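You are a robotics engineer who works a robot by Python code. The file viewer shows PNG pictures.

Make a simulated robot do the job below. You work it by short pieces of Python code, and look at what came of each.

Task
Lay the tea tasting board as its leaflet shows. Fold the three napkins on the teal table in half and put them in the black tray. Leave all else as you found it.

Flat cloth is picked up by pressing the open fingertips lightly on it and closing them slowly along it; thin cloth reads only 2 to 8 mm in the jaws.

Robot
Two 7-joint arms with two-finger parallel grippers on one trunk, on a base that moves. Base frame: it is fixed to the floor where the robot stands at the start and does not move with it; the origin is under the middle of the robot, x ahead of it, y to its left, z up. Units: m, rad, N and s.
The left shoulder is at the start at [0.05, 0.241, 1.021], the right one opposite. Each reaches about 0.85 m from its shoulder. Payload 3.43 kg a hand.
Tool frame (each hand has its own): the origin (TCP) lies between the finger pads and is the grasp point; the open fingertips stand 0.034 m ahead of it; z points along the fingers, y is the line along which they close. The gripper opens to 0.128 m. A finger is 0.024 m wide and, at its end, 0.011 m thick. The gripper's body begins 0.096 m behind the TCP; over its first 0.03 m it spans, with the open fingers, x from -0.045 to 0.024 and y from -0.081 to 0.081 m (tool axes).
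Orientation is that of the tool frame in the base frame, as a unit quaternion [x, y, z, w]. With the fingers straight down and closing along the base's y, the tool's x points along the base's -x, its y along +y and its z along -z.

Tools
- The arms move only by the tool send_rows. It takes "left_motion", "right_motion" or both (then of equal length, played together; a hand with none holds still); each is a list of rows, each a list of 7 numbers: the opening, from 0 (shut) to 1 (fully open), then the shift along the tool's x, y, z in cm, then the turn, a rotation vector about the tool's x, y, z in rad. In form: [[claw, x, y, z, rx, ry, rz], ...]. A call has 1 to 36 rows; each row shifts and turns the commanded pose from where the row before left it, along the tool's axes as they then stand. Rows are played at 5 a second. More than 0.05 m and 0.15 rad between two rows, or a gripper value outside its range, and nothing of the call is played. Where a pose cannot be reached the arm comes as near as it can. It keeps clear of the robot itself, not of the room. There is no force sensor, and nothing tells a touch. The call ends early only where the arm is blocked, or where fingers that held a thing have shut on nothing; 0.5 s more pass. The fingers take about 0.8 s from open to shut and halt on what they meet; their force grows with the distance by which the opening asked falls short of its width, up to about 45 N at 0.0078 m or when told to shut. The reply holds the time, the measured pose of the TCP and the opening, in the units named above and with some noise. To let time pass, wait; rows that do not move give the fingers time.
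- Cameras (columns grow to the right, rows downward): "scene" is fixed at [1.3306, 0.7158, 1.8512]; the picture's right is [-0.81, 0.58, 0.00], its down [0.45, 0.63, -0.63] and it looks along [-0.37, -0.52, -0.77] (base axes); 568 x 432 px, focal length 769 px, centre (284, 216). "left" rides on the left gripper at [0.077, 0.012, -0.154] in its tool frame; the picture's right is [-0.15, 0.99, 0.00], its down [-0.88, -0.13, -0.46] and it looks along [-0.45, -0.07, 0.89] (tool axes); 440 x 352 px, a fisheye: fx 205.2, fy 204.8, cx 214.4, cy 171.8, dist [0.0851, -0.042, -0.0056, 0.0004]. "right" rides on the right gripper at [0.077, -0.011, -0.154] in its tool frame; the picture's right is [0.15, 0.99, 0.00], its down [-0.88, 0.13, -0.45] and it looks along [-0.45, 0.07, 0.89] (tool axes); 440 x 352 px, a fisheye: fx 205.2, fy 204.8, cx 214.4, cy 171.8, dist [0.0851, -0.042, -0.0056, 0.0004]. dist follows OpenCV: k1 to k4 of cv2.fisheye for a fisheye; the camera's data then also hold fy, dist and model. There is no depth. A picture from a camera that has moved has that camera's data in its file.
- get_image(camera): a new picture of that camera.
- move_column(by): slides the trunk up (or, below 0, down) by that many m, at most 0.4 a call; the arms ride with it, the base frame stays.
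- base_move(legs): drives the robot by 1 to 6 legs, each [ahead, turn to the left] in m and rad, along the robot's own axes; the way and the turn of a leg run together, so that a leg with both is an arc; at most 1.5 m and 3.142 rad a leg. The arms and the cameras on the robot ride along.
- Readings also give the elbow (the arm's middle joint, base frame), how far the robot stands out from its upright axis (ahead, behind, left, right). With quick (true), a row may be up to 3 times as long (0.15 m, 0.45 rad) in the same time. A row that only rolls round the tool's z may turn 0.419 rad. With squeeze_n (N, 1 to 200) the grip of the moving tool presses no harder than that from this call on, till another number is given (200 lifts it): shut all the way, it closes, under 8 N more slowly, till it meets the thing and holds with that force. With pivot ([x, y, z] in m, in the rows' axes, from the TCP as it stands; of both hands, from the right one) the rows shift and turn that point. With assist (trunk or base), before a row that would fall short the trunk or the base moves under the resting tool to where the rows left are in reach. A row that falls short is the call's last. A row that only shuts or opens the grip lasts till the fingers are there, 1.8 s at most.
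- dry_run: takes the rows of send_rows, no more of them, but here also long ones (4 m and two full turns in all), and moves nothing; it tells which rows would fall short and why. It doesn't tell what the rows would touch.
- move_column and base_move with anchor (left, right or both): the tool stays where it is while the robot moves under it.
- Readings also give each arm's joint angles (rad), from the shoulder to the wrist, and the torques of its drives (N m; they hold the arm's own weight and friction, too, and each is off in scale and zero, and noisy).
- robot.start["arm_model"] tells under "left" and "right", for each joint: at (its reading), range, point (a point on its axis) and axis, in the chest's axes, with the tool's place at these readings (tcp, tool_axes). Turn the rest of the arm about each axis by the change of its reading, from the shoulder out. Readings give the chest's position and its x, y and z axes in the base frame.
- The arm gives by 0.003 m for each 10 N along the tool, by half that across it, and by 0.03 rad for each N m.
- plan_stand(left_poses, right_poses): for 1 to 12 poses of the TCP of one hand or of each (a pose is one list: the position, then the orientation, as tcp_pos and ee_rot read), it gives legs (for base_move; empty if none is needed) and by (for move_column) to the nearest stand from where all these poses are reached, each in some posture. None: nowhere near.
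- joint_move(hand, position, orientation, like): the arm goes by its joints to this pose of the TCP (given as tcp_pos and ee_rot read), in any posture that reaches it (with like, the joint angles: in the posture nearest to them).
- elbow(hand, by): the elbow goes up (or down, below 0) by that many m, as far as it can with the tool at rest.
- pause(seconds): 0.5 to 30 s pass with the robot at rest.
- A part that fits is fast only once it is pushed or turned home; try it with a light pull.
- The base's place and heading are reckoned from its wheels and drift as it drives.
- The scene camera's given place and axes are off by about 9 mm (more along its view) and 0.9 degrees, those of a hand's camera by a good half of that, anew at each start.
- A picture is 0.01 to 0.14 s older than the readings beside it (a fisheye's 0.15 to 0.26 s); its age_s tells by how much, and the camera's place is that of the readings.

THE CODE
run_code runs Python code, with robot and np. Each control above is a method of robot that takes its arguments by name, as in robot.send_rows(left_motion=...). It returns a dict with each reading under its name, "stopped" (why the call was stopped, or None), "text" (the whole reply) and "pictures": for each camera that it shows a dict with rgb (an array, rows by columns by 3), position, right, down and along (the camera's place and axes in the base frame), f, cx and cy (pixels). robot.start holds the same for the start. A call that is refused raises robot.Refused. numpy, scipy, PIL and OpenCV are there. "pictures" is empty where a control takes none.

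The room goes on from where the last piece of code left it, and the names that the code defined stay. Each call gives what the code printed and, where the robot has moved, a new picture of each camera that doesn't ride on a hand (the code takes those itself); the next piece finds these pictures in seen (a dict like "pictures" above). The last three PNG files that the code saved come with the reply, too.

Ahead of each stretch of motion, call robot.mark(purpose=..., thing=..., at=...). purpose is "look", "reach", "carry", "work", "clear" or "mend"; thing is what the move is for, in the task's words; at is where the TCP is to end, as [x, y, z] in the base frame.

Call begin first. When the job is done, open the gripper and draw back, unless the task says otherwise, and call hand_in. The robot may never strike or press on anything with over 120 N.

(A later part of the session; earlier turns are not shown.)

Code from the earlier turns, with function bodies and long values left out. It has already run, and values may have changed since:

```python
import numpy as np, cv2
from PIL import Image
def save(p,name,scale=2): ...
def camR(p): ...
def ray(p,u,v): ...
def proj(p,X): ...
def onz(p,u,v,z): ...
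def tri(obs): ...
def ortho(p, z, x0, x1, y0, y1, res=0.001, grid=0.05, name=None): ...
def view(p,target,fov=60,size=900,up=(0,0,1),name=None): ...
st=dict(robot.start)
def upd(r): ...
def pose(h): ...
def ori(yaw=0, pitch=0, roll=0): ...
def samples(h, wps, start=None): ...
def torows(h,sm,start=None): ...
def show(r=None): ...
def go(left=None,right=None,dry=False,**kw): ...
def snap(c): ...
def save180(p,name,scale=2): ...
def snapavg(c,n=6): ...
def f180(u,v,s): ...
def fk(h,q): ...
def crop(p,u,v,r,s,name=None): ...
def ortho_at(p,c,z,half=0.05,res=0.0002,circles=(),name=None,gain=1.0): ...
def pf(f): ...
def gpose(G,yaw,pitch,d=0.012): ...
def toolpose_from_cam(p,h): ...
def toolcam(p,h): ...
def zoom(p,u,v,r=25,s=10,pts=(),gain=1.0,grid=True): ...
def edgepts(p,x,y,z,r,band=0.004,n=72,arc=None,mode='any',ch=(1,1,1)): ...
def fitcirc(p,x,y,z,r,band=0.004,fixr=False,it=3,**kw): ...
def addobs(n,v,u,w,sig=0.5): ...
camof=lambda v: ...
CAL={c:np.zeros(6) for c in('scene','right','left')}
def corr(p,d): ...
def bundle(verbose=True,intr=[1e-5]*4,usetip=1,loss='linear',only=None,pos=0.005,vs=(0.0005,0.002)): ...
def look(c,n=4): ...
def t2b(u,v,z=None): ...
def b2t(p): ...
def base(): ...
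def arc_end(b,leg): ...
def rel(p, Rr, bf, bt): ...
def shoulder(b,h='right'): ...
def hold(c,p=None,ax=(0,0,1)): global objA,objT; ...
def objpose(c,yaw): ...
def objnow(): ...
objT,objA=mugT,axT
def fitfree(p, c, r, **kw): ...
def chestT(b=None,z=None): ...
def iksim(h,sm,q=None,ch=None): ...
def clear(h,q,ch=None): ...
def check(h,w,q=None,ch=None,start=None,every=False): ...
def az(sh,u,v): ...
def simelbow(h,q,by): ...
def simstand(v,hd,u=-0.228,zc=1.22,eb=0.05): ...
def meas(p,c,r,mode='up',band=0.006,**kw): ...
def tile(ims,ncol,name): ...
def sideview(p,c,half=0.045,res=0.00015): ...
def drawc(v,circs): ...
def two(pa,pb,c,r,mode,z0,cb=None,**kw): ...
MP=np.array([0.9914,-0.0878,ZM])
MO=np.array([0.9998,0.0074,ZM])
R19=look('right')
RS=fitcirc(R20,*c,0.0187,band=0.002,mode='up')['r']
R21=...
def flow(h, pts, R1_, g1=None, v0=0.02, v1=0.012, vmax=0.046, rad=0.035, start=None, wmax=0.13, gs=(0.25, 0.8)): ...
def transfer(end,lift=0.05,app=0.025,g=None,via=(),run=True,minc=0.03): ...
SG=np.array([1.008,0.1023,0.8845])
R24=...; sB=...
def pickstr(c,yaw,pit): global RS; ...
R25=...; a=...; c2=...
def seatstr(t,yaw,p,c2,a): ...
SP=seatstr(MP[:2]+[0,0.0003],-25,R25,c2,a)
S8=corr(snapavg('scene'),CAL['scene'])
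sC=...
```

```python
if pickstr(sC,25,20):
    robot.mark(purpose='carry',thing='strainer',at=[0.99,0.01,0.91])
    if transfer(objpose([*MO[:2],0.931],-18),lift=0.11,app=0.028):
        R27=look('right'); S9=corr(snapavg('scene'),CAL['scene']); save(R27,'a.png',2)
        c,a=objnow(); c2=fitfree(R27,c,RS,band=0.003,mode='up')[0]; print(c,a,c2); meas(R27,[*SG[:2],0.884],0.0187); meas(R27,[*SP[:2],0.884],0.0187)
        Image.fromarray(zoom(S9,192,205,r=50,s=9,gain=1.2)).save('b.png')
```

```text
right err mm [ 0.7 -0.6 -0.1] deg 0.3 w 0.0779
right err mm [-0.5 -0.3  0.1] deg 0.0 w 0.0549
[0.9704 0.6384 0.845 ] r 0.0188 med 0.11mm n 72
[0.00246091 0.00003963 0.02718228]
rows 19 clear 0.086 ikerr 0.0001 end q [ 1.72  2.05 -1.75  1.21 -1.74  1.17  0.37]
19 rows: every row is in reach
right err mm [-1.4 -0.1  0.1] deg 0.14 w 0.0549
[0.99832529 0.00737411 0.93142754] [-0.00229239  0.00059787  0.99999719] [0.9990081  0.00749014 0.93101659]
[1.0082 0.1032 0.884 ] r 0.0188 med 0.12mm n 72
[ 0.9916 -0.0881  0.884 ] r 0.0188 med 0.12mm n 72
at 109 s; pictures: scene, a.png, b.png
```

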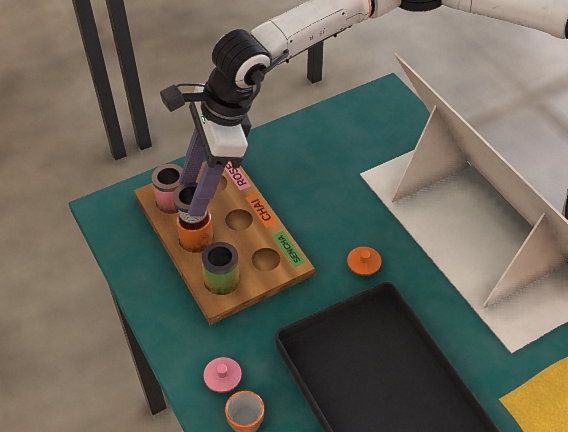

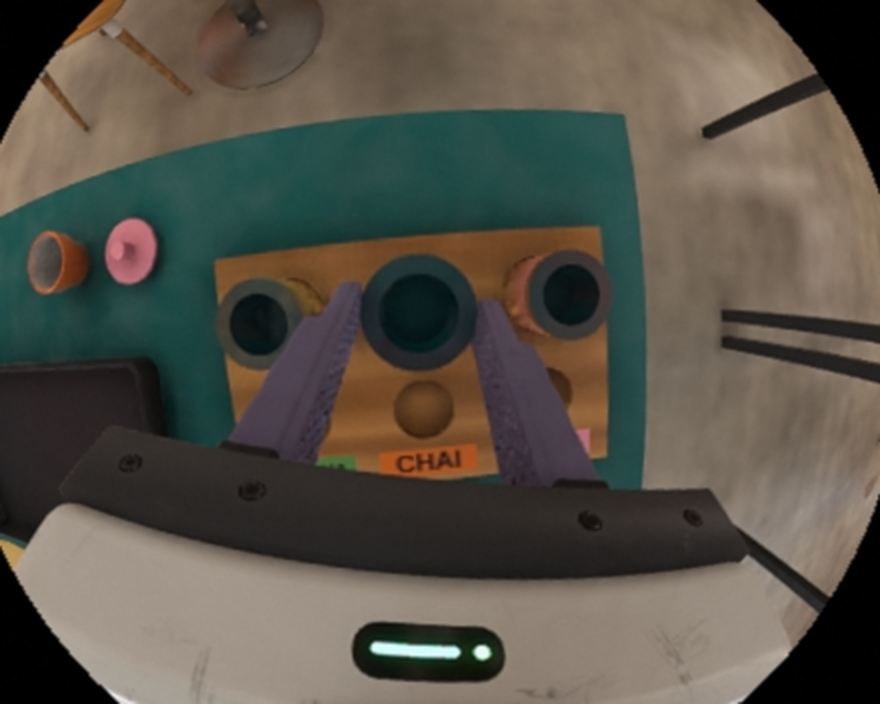

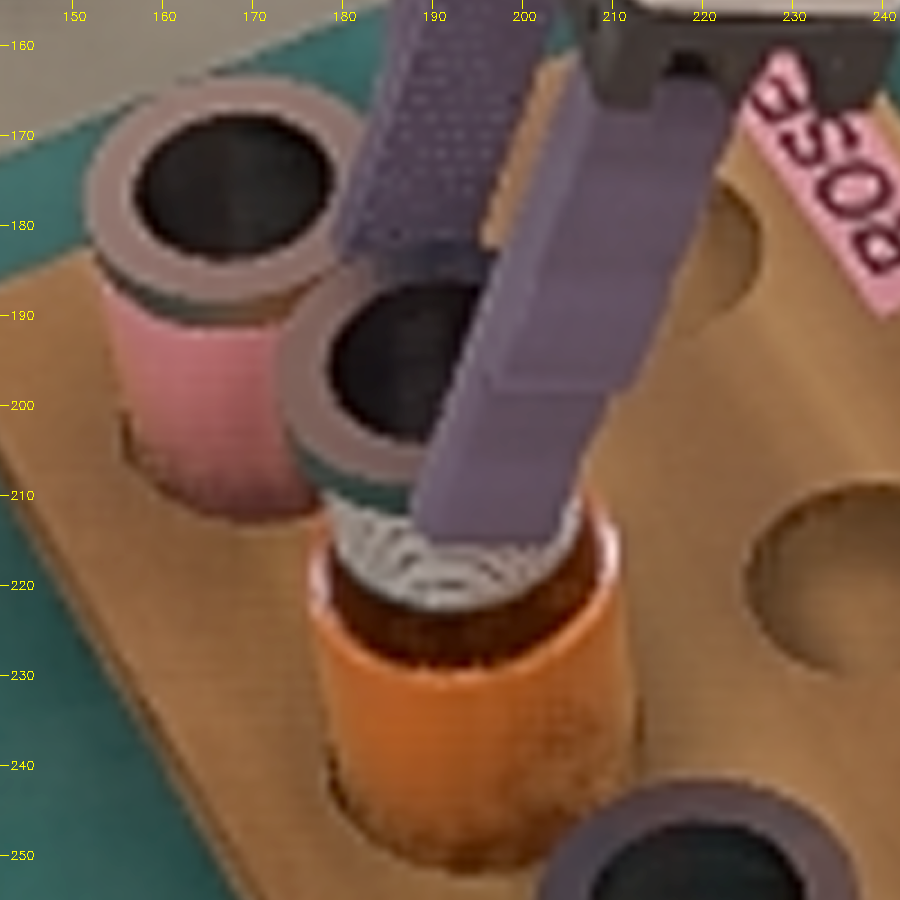

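```python
SO=seatstr(MO[:2]+[0,0.0001],-18,R27,c2,a)
if SO is not None:
    pl=np.array([1.094,0.238,0.812])
    robot.mark(purpose='reach',thing='pink lid',at=[1.085,0.24,0.85])
    if transfer(gpose([pl[0]+0.005,pl[1],0.85],-8,22,d=0.034),lift=0.045,app=0.06,g=0.36):
        R28=look('right'); save(R28,'a.png',2); show(); pl=meas(R28,pl,0.0283,mode='down',ch=(1,0,0))
        Image.fromarray(ortho_at(R28,pl,0.812,half=0.04,circles=[(*pl,0.0283),(*pl[:2],0.826,0.0075)],gain=1.0)).save('b.png')
```

```text
right err mm [-0.3  0.7 -0.5] deg 0.14 w 0.0549
pre [-0.19189543  0.69013997]
right err mm [ 0.2 -0.1  0.1] deg 0.32 w 0.0549
[0.99981675 0.00771546 0.88711074] [ 0.00516522 -0.0049228   0.99997454] [0.99956143 0.00767095 0.88738768] 0.0549
right err mm [ 0.  -0.1 -0.1] deg 0.45 w 0.0709
seated [0.99966585 0.00736954 0.88444959]
rows 10 clear 0.079 ikerr 0.0001 end q [ 1.6   1.5  -2.05  1.11 -1.63  0.86  0.71]
10 rows: every row is in reach
right err mm [-1.3  0.  -1.4] deg 0.67 w 0.0467
left [0.2938 0.863  1.1887] z [-0.001  0.002 -1.   ] y [-0.759  0.651  0.002] w 0.128 q [2.532, 0.991, -1.974, 2.063, 2.204, -1.717, 1.018] elb [0.0, 0.892, 1.369]
right [1.085  0.2398 0.8806] z [ 0.37  -0.056 -0.927] y [-0.131 -0.991  0.007] w 0.0467 q [1.546, 1.506, -1.993, 1.121, -1.639, 0.862, 0.707] elb [0.737, 0.155, 1.213]
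t 115.6 stopped None base [0.2651, 0.4493, 0.859] chest [0.2642, 0.4482, 1.2218] out [0.43, 0.28, 0.56, 0.8]
[1.094  0.2388 0.812 ] r 0.0280 med 0.10mm n 69
at 116 s; pictures: scene, a.png, b.png
```

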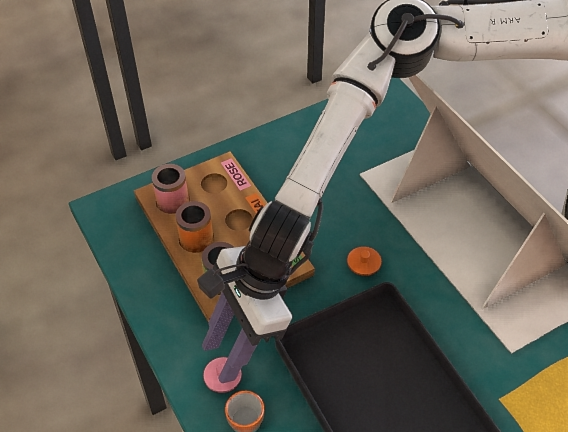

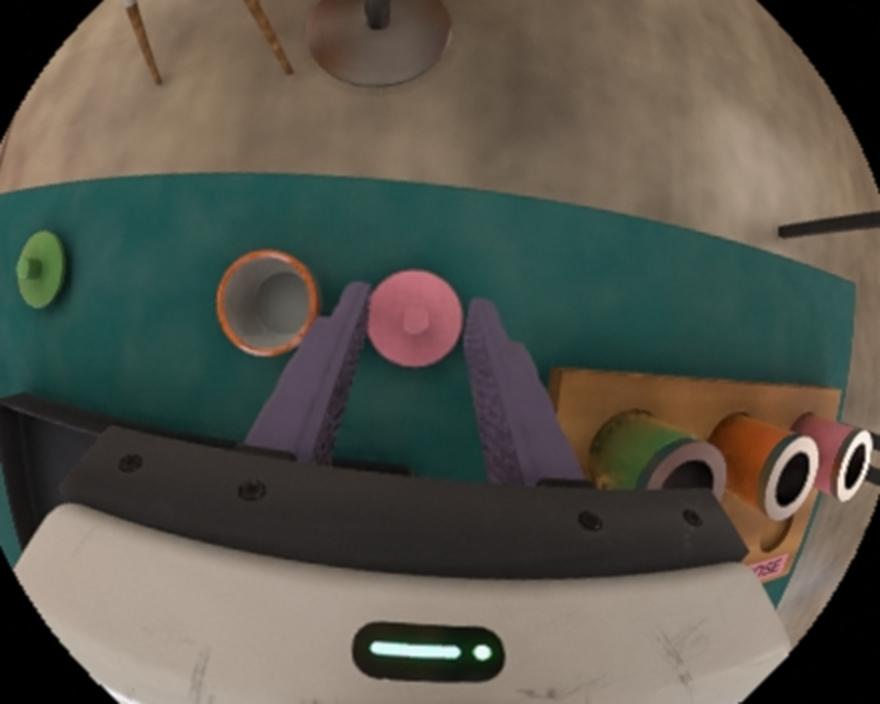

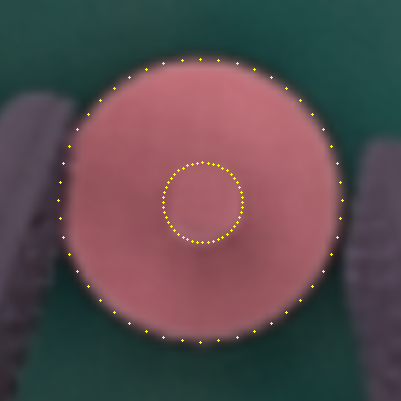

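```python
ims=[]
for p in (R24,R21,R27):
    v=sideview(p,pl+[0,0,0.004],half=0.035); ims.append(drawc(v,[(*pl[:2],0.812,0.028),(*pl[:2],0.826,0.0075)]))
for p in (R24,R21,R27):
    v=sideview(p,pl+[0,0,0.004],half=0.035); im=v['rgb'].astype(float); im=im+1.5*(im-cv2.GaussianBlur(im,(0,0),8)); ims.append(np.clip((im-60)*1.6,0,255).astype(np.uint8))
tile(ims,3,'a.png')
```

```text
at 116 s; pictures: a.png
```

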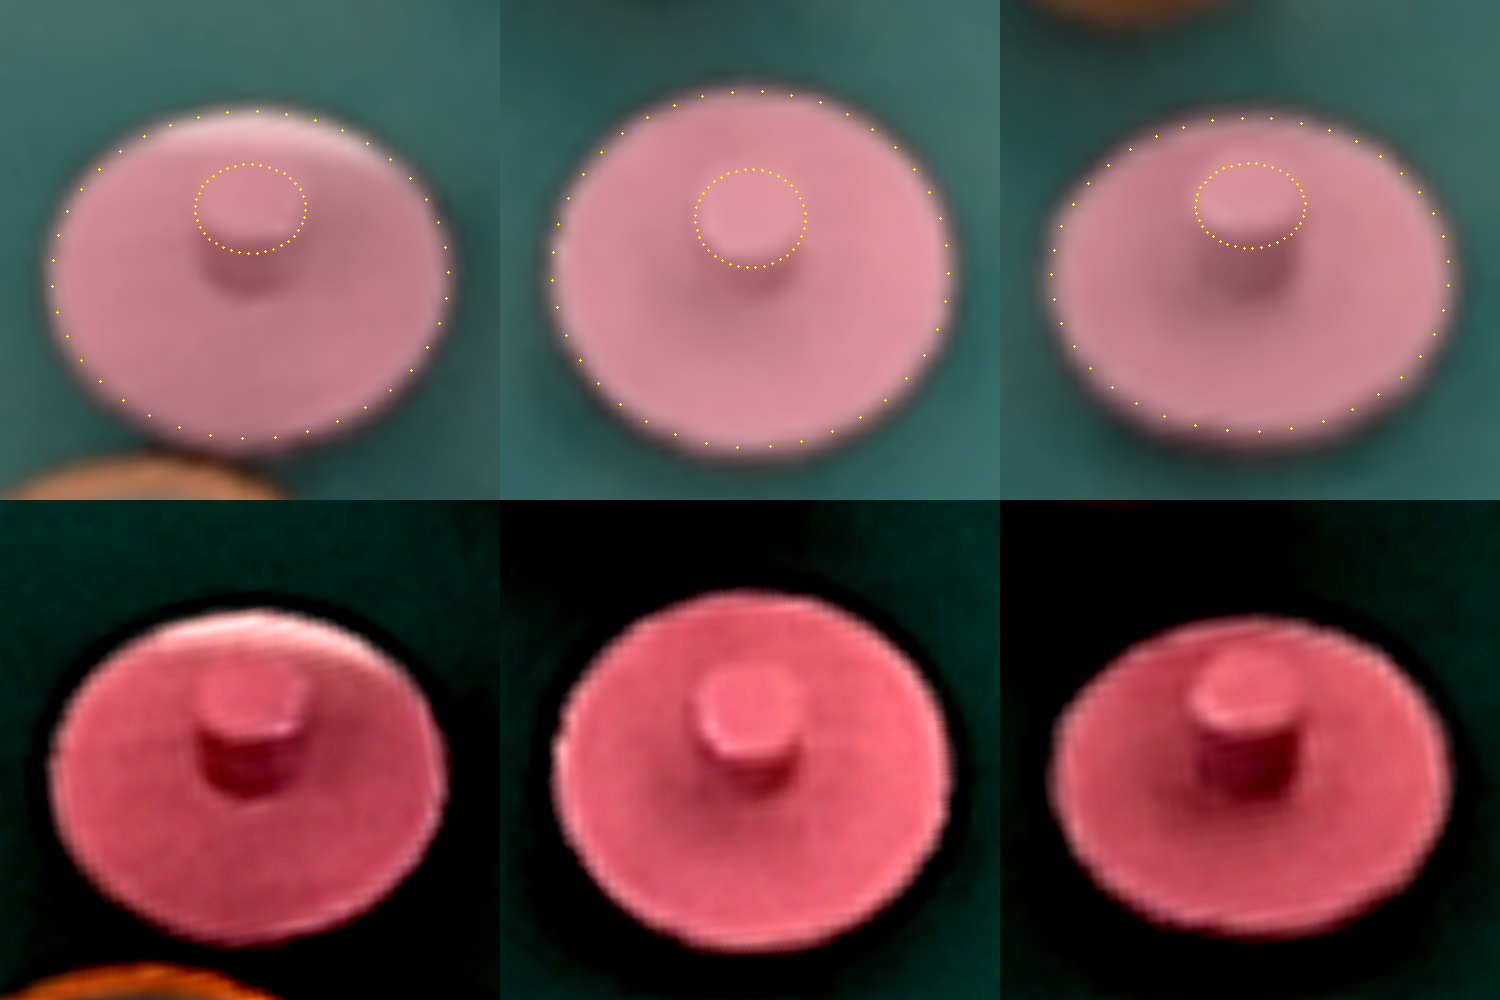

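```python
def picklid(c,yaw,pit,ch):
    global RL
    f=np.array([np.cos(np.radians(yaw)),np.sin(np.radians(yaw)),0])*0.005*np.sin(np.radians(pit))/np.sin(np.radians(22))
    G=np.array([c[0],c[1],0.816+0.012*np.sin(np.radians(pit))])+f
    go(right=[dict(**gpose(G,yaw,pit,d=0.034),v=0.012,g=0.26)]); go(right=[dict(g=0.0)],squeeze_n=15)
    p=look('right'); f=lidfit(p,[*c[:2],0.812],ch); hold(f['c'],p); RL=f['r']; print(objT); save(p,'c.png',2)
    return 0.011<st['right_grip_width']<0.017
def lidfit(p,c,ch,r=0.028):
    f=fitcirc(p,*c,r,band=0.004,mode='down',ch=ch); pf(f); return f
CH={'p':(1,-0.5,0),'o':(1,0,-1),'g':(0,1,-1)}
if picklid(pl,-8,22,CH['p']):
    robot.mark(purpose='carry',thing='pink lid',at=[0.985,-0.08,0.93])
    if transfer(objpose([*SP[:2],0.905],-25),lift=0.115,app=0.022):
        R29=look('right'); S9=corr(snapavg('scene'),CAL['scene']); save(R29,'a.png',2)
        c,a=objnow(); print(c,a); f=lidfit(R29,c,CH['p']); meas(R29,[*SO[:2],0.884],0.0187)
        Image.fromarray(zoom(S9,168,175,r=50,s=9,gain=1.2)).save('b.png')
```

```text
right err mm [ 0.1 -0.  -0.5] deg 0.13 w 0.0347
right err mm [0.  0.4 0.7] deg 0.0 w 0.0147
[1.0941 0.239  0.812 ] r 0.0281 med 0.11mm n 55
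[-0.00795546  0.00018038  0.04015519]
rows 12 clear 0.076 ikerr 0.0001 end q [ 1.8   2.02 -1.81  0.88 -1.7   1.11  0.18]
12 rows: every row is in reach
right err mm [-0.7 -0.5 -1.5] deg 0.27 w 0.0147
[ 0.99113125 -0.08722959  0.90360999] [-0.00314257 -0.00350101  0.99998893]
[ 0.9908 -0.0868  0.9036] r 0.0282 med 0.32mm n 60
[0.9998 0.0086 0.884 ] r 0.0188 med 0.09mm n 72
at 122 s; pictures: scene, c.png, a.png, b.png
```

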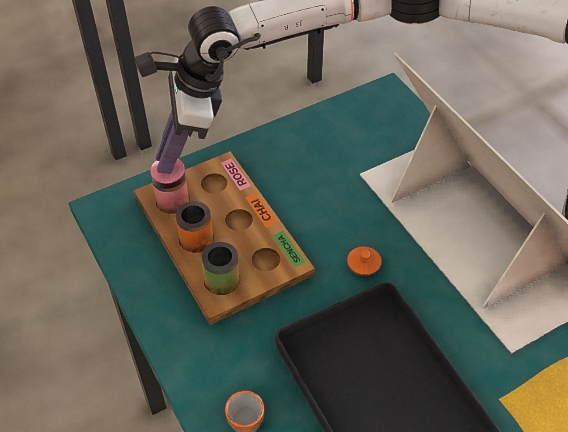

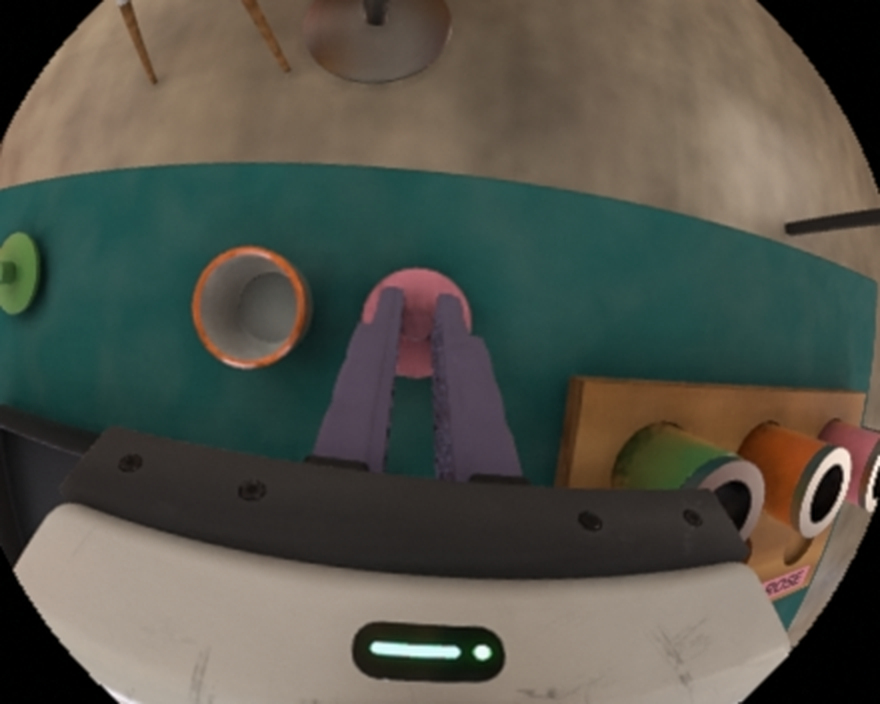

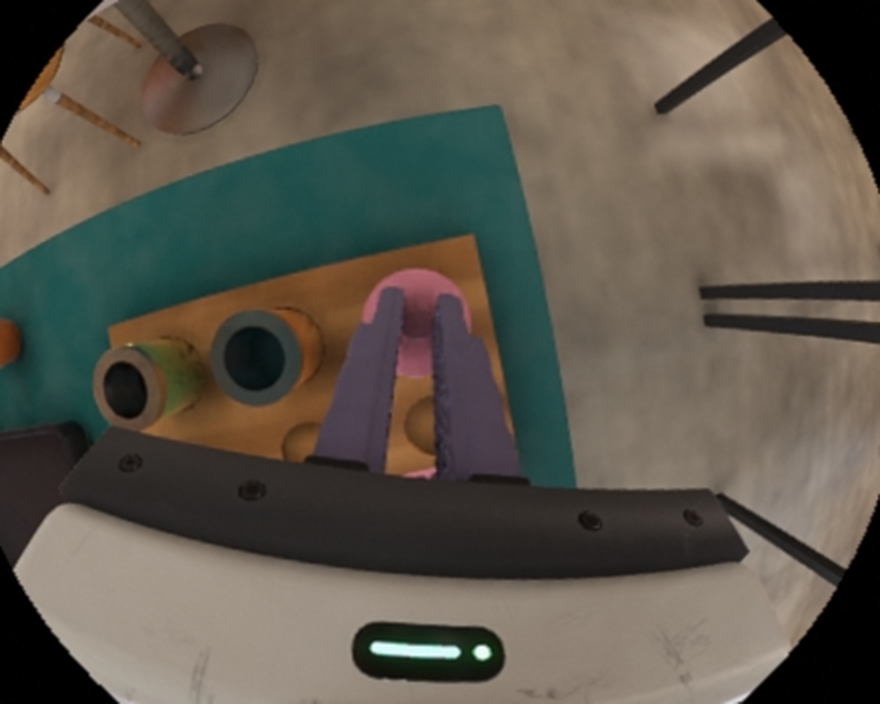

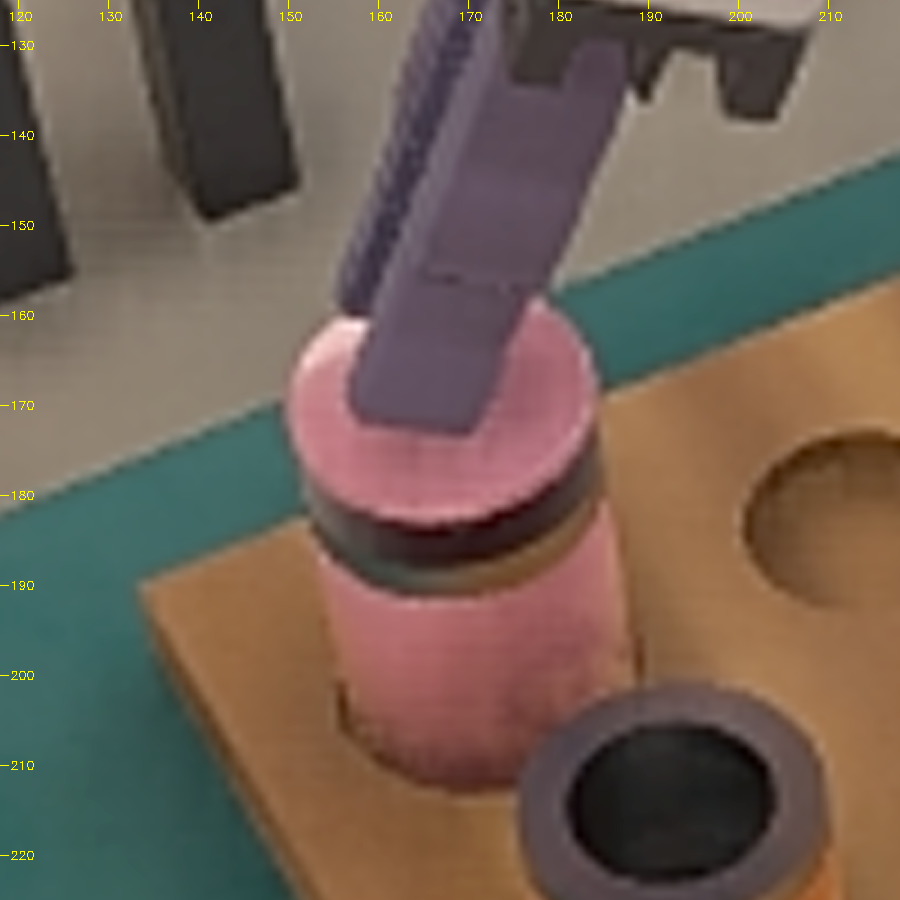

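```python
ZL=0.889
def seatlid(t,yaw,ch,name,su,sv):
    go(right=[dict(**objpose([*t,0.900],yaw),v=0.005),dict(**objpose([*t,ZL],yaw),v=0.004)])
    p=look('right'); c,a=objnow(); print(c,a); f=lidfit(p,c,ch); Sa=corr(snapavg('scene'),CAL['scene']); ims=[zoom(Sa,su,sv,r=35,s=9,gain=1.2)]
    ok=abs(c[2]-ZL)<0.002 and np.linalg.norm(f['c']-c)<0.002
    if ok:
        robot.mark(purpose='clear',thing=name,at=[t[0]-0.01,t[1],0.96])
        go(right=[dict(g=0.25)]); p=look('right'); f=lidfit(p,c,ch); Sa=corr(snapavg('scene'),CAL['scene']); ims.append(zoom(Sa,su,sv,r=35,s=9,gain=1.2))
    tile(ims,len(ims),'b.png'); return ok
hold(f['c'],R29,a)
ok=seatlid(SP[:2]+[0,0.0002],-25,CH['p'],'pink lid',168,180)
```

```text
right err mm [-0.4  0.2  0.7] deg 0.17 w 0.0147
[ 0.99105779 -0.0865304   0.88968479] [ 0.00111491 -0.00243619  0.99999641]
[ 0.9915 -0.0865  0.8897] r 0.0281 med 0.12mm n 56
right err mm [-0.1  0.  -1.2] deg 0.11 w 0.0317
[ 0.9916 -0.0865  0.8897] r 0.0280 med 0.18mm n 52
at 126 s; pictures: scene, b.png
```

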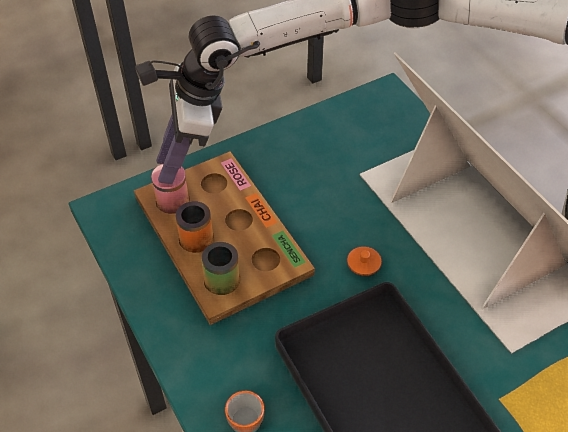

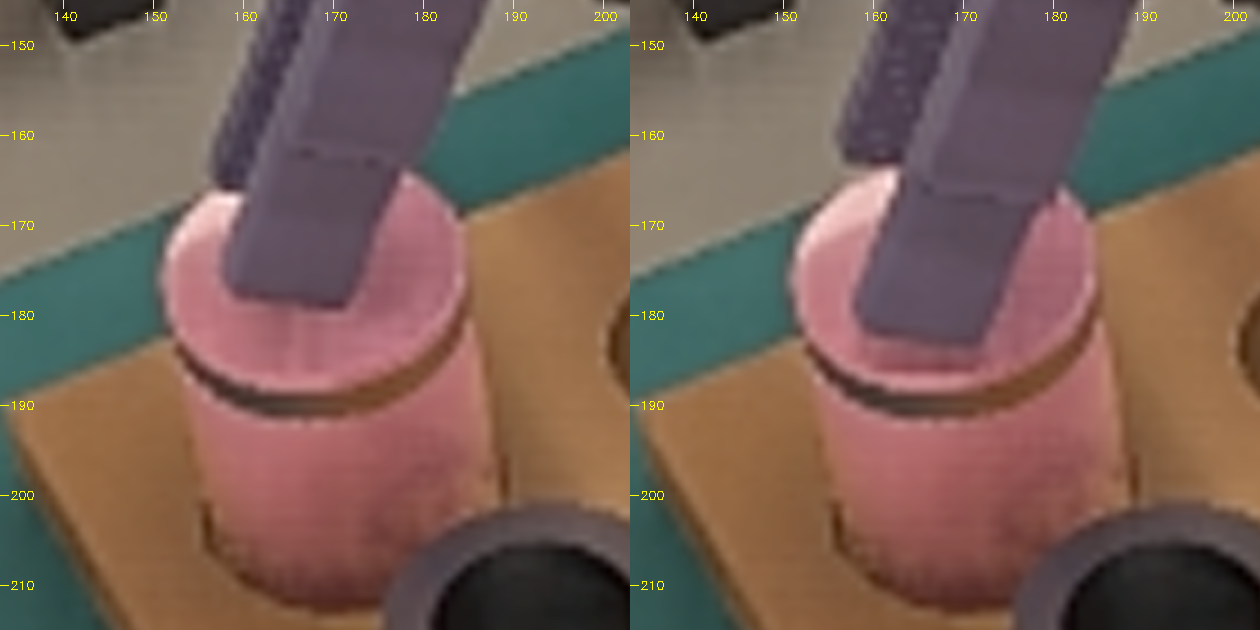

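```python
ZL=0.8896
ol=meas(R19,[0.793,0.197,0.812],0.028,mode='down',ch=CH['o'],arc=(-170,20))
robot.mark(purpose='reach',thing='orange lid',at=[0.79,0.2,0.85])
e=gpose([ol[0]+0.002,ol[1]-0.002,0.85],-55,10,d=0.034)
if transfer(e,lift=0.04,app=0.05,g=0.36,via=[[0.88,0.05,0.965]]):
    R30=look('right'); save(R30,'a.png',2); show(); ol=meas(R30,ol,0.028,mode='down',ch=CH['o'])
    check('right',[gpose([ol[0],ol[1],0.818],-55,10,d=0.034)])
```

```text
[0.7937 0.1948 0.812 ] r 0.0270 med 0.30mm n 62
rows 11 clear 0.034 ikerr 0.0000 end q [ 1.73  2.24 -2.03  2.16 -2.02  1.4   1.82]
11 rows: every row is in reach
right err mm [0.5 0.8 0.1] deg 0.19 w 0.0467
left [0.2938 0.8631 1.1887] z [-0.001  0.002 -1.   ] y [-0.759  0.651  0.002] w 0.128 q [2.531, 0.993, -1.974, 2.063, 2.203, -1.717, 1.018] elb [0.0, 0.892, 1.369]
right [0.7926 0.1982 0.8838] z [ 0.101 -0.142 -0.985] y [-0.819 -0.574 -0.001] w 0.0467 q [1.756, 2.248, -2.037, 2.161, -2.025, 1.412, 1.815] elb [0.555, 0.03, 1.18]
t 128.6 stopped None base [0.2651, 0.4493, 0.859] chest [0.2642, 0.4482, 1.2223] out [0.38, 0.28, 0.56, 0.63]
[0.7937 0.1966 0.812 ] r 0.0281 med 0.10mm n 72
rows 1 maxerr 0.0000 min clear {'up': 0.081, 'fore': 0.029, 'wrist': 0.07, 'hand': 0.056} end q [ 1.77  2.22 -2.16  2.12 -2.09  1.32  1.86] elbow [0.565 0.033 1.177] min j4 2.12
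at 129 s; pictures: scene, a.png
```

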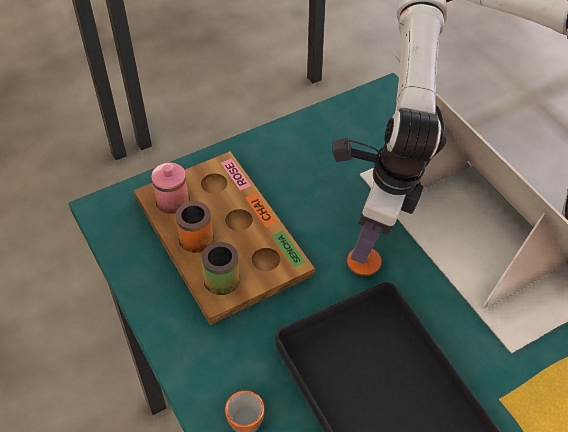

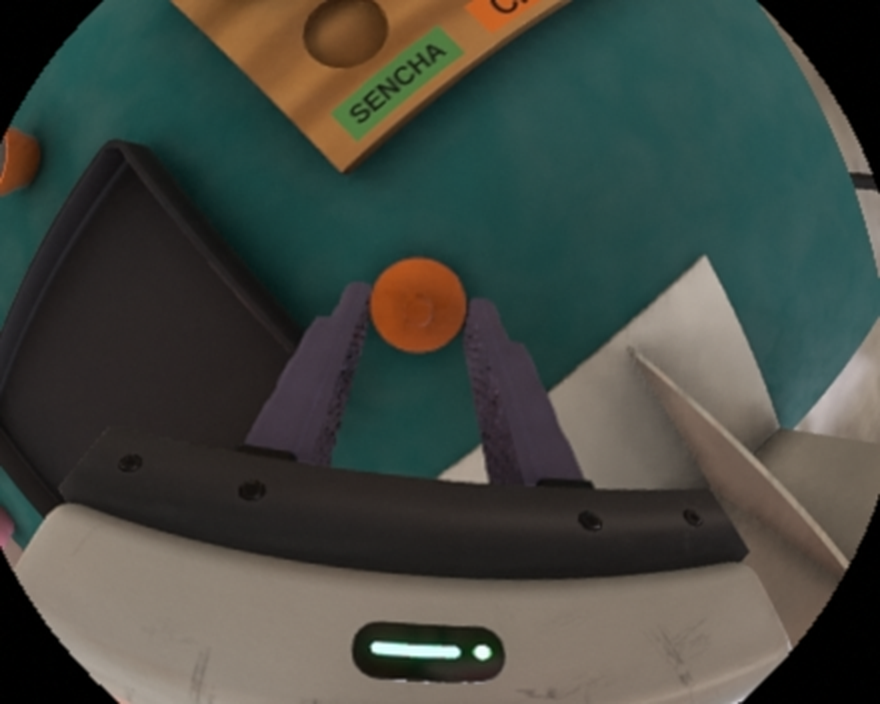

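```python
upd(robot.elbow(hand='right',by=0.045)); show()
if picklid(ol,-55,10,CH['o']):
    robot.mark(purpose='carry',thing='orange lid',at=[0.995,0.01,0.93])
    if transfer(objpose([*SO[:2],0.905],-22),lift=0.05,via=[objpose([0.87,0.12,0.935],-40)['p']],app=0.03):
        R31=look('right'); S9=corr(snapavg('scene'),CAL['scene']); save(R31,'a.png',2)
        c,a=objnow(); print(c,a); f=lidfit(R31,c,CH['o']); meas(R31,[*SG[:2],0.884],0.0187)
        Image.fromarray(zoom(S9,192,208,r=50,s=9,gain=1.2)).save('b.png')
```

```text
left [0.2939 0.863  1.1889] z [-0.001  0.002 -1.   ] y [-0.759  0.651  0.002] w 0.128 q [2.531, 0.993, -1.974, 2.065, 2.203, -1.717, 1.018] elb [0.0, 0.892, 1.37]
right [0.7928 0.1981 0.8839] z [ 0.103 -0.143 -0.984] y [-0.819 -0.574 -0.002] w 0.0467 q [1.487, 2.176, -1.92, 2.161, -1.953, 1.248, 1.89] elb [0.574, 0.032, 1.229]
t 129.7 stopped None base [0.2651, 0.4493, 0.859] chest [0.2642, 0.4482, 1.2225] out [0.38, 0.28, 0.56, 0.63]
right err mm [-0.1 -0.1  0.2] deg 0.49 w 0.0347
right err mm [ 0.1  0.1 -0.1] deg 0.0 w 0.0147
[0.7939 0.1968 0.812 ] r 0.0281 med 0.13mm n 56
[-0.00325911 -0.00057     0.03972207]
rows 10 clear 0.047 ikerr 0.0001 end q [ 1.56  1.84 -1.76  0.87 -1.49  1.26  0.27]
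10 rows: every row is in reach
right err mm [-0.4  0.   0.9] deg 0.28 w 0.0147
[0.99929119 0.00726348 0.90580461] [-0.00246994 -0.00383953  0.99998958]
[0.9995 0.0069 0.9058] r 0.0276 med 0.21mm n 60
[1.0081 0.1032 0.884 ] r 0.0187 med 0.11mm n 72
at 137 s; pictures: scene, c.png, a.png, b.png
```

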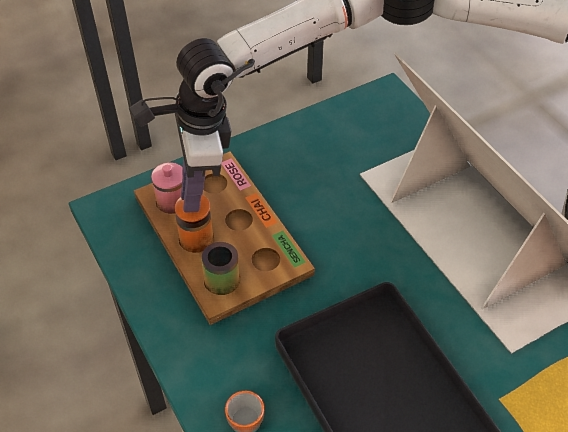

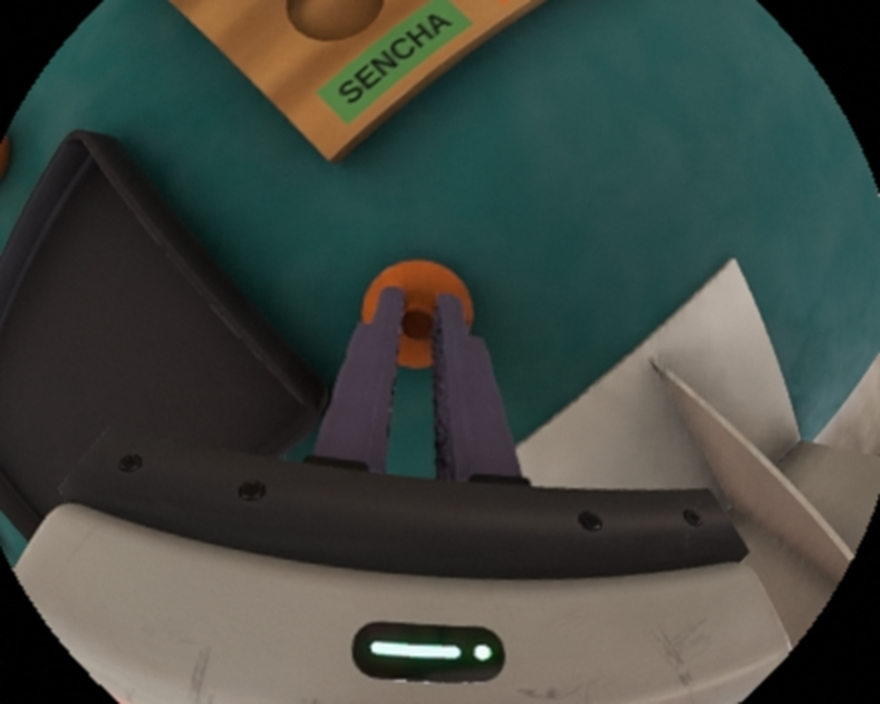

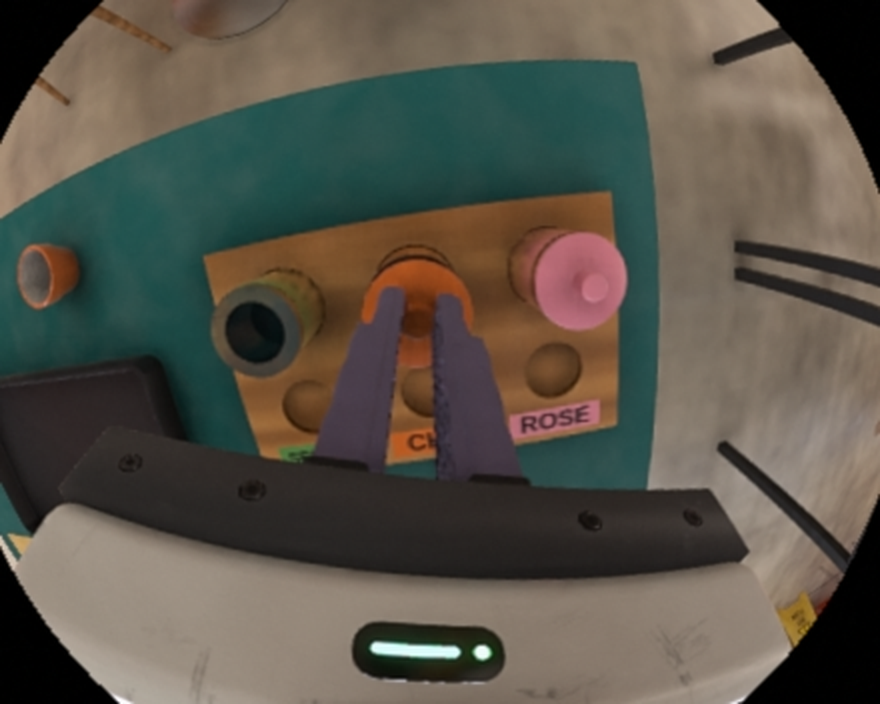

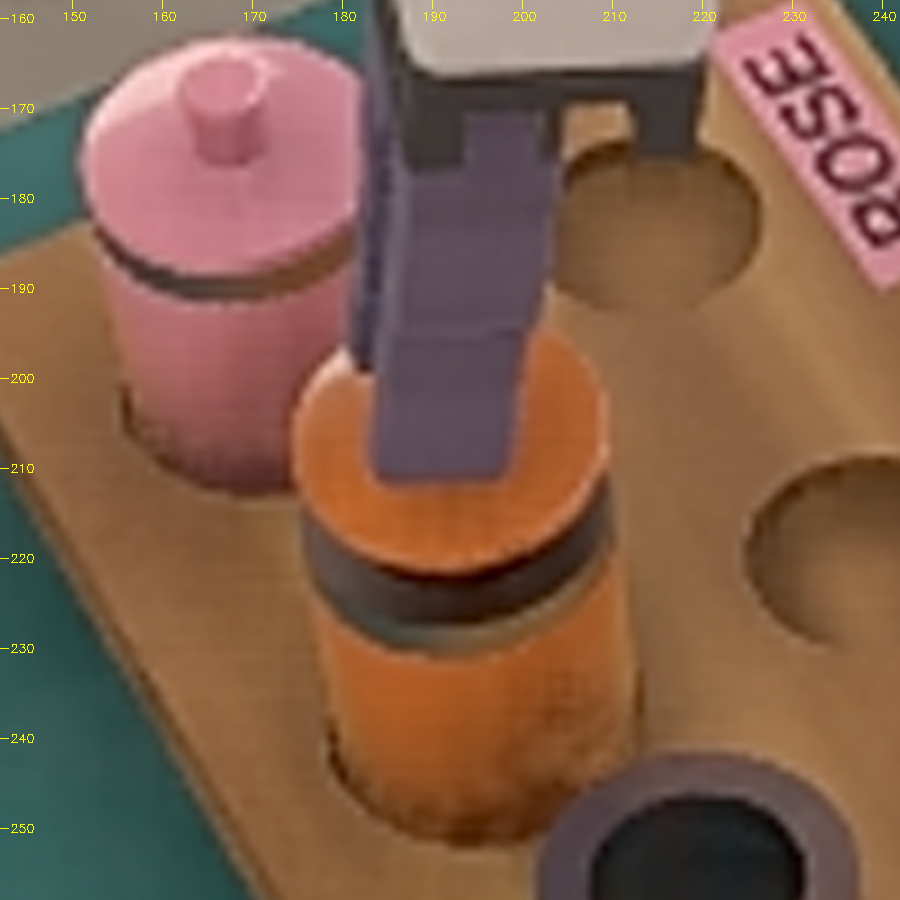

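```python
ok=seatlid(SO[:2]+[0,0.0002],-22,CH['o'],'orange lid',193,213)
if ok:
    gl=meas(R24,[1.136,0.515,0.812],0.028,mode='down',ch=CH['g'])
    robot.mark(purpose='reach',thing='green lid',at=[1.125,0.51,0.85])
    e=gpose([gl[0]+0.005,gl[1]+0.001,0.85],14,28,d=0.034)
    if transfer(e,lift=0.045,app=0.05,g=0.36):
        R32=look('right'); save(R32,'a.png',2); show(); gl=meas(R32,gl,0.028,mode='down',ch=CH['g'])
        check('right',[gpose([gl[0]+0.006,gl[1],0.8215],14,28,d=0.034)])
```

```text
right err mm [-0.5  0.1  0.3] deg 0.46 w 0.0147
[0.9991879  0.00775878 0.88989261] [0.00241731 0.00059965 0.9999969 ]
[0.9988 0.0076 0.8899] r 0.0278 med 0.27mm n 55
right err mm [-0.1  0.2 -1.1] deg 0.0 w 0.0317
[0.9988 0.0075 0.8899] r 0.0277 med 0.31mm n 53
[1.1354 0.5153 0.812 ] r 0.0279 med 0.21mm n 72
rows 15 clear 0.077 ikerr 0.0001 end q [ 1.33  0.95 -1.66  0.81 -1.76  0.85  0.6 ]
15 rows: every row is in reach
right err mm [-1.7  1.1 -0.5] deg 0.36 w 0.0456
left [0.2938 0.863  1.1887] z [-0.001  0.002 -1.   ] y [-0.759  0.651  0.002] w 0.128 q [2.531, 0.993, -1.974, 2.063, 2.203, -1.717, 1.018] elb [0.0, 0.892, 1.369]
right [1.1241 0.5129 0.8795] z [ 0.457  0.11  -0.882] y [ 0.244 -0.97   0.006] w 0.0456 q [1.344, 0.951, -1.682, 0.817, -1.756, 0.845, 0.614] elb [0.786, 0.315, 1.176]
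t 143.9 stopped None base [0.2651, 0.4493, 0.859] chest [0.2642, 0.4482, 1.2221] out [0.65, 0.28, 0.56, 0.65]
[1.1354 0.5156 0.812 ] r 0.0278 med 0.20mm n 67
rows 1 maxerr 0.0000 min clear {'up': 0.068, 'fore': 0.114, 'wrist': 0.298, 'hand': 0.354} end q [ 1.28  0.9  -1.67  0.72 -1.71  0.79  0.57] elbow [0.784 0.326 1.161] min j4 0.72
at 144 s; pictures: scene, b.png, a.png
```

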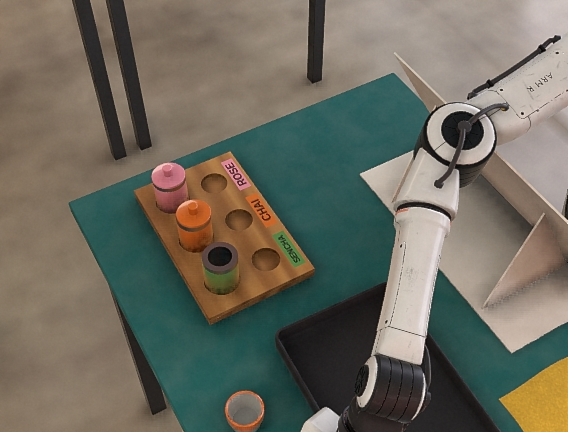

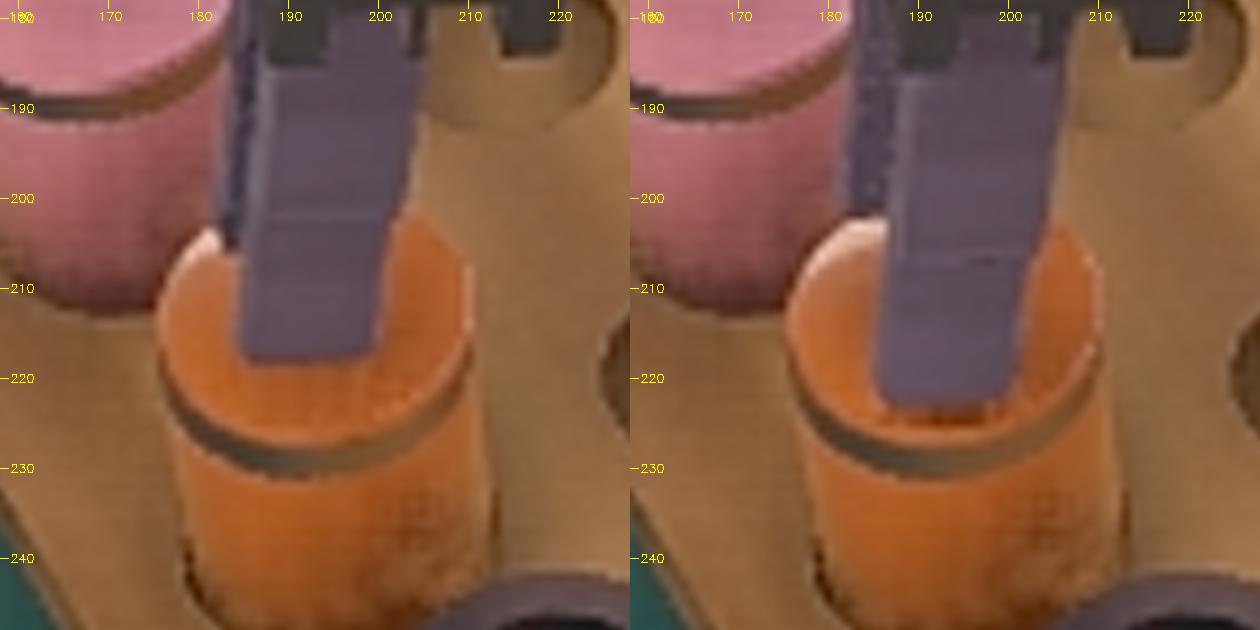

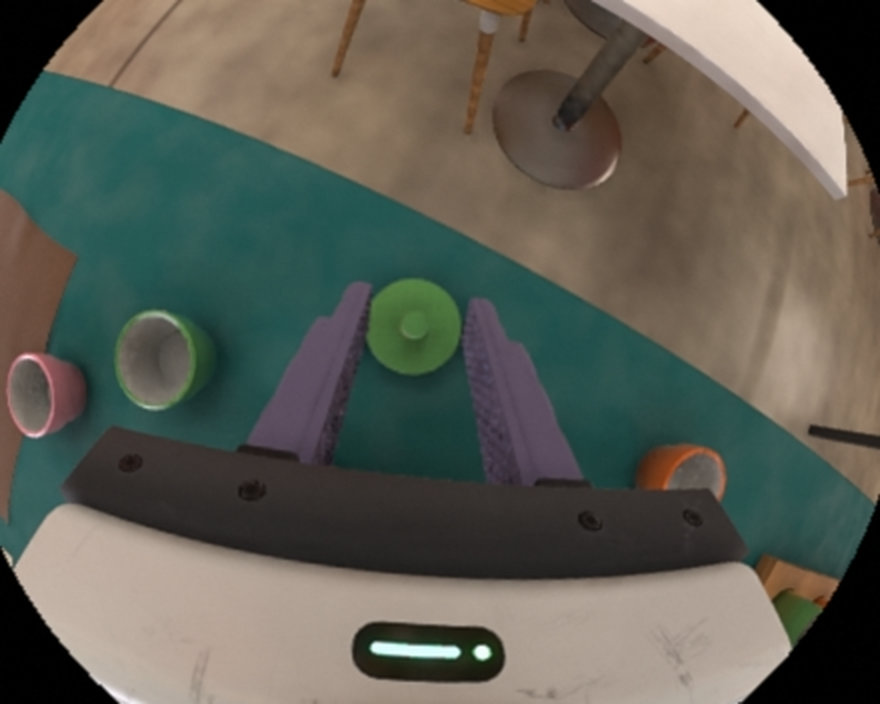

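```python
if picklid(gl,14,28,CH['g']):
    robot.mark(purpose='carry',thing='green lid',at=[1.0,0.105,0.93])
    if transfer(objpose([*SG[:2],0.906],-15),lift=0.09,app=0.025):
        R33=look('right'); S9=corr(snapavg('scene'),CAL['scene']); save(R33,'a.png',2)
        c,a=objnow(); print(c,a); f=lidfit(R33,c,CH['g']); lidfit(R33,[0.9988,0.0075,0.8896],CH['o'])
        Image.fromarray(zoom(S9,218,250,r=50,s=9,gain=1.2)).save('b.png')
```

```text
right err mm [-0.5 -0.  -0.3] deg 0.36 w 0.0337
right err mm [ 0.1  0.1 -0.1] deg 0.0 w 0.0146
[1.1356 0.5153 0.812 ] r 0.0280 med 0.36mm n 54
[-0.00959093  0.00048789  0.03948176]
rows 14 clear 0.076 ikerr 0.0001 end q [ 1.51  2.05 -1.76  1.57 -1.9   0.94  0.79]
14 rows: every row is in reach
right err mm [ 1.3 -0.5  0.7] deg 0.46 w 0.0146
[1.00914192 0.10187722 0.9065192 ] [ 0.00762464 -0.00225046  0.9999684 ]
[1.0119 0.0995 0.9065] r 0.0293 med 0.93mm n 36
[0.9986 0.0078 0.8896] r 0.0279 med 0.21mm n 72
at 151 s; pictures: scene, c.png, a.png, b.png
```

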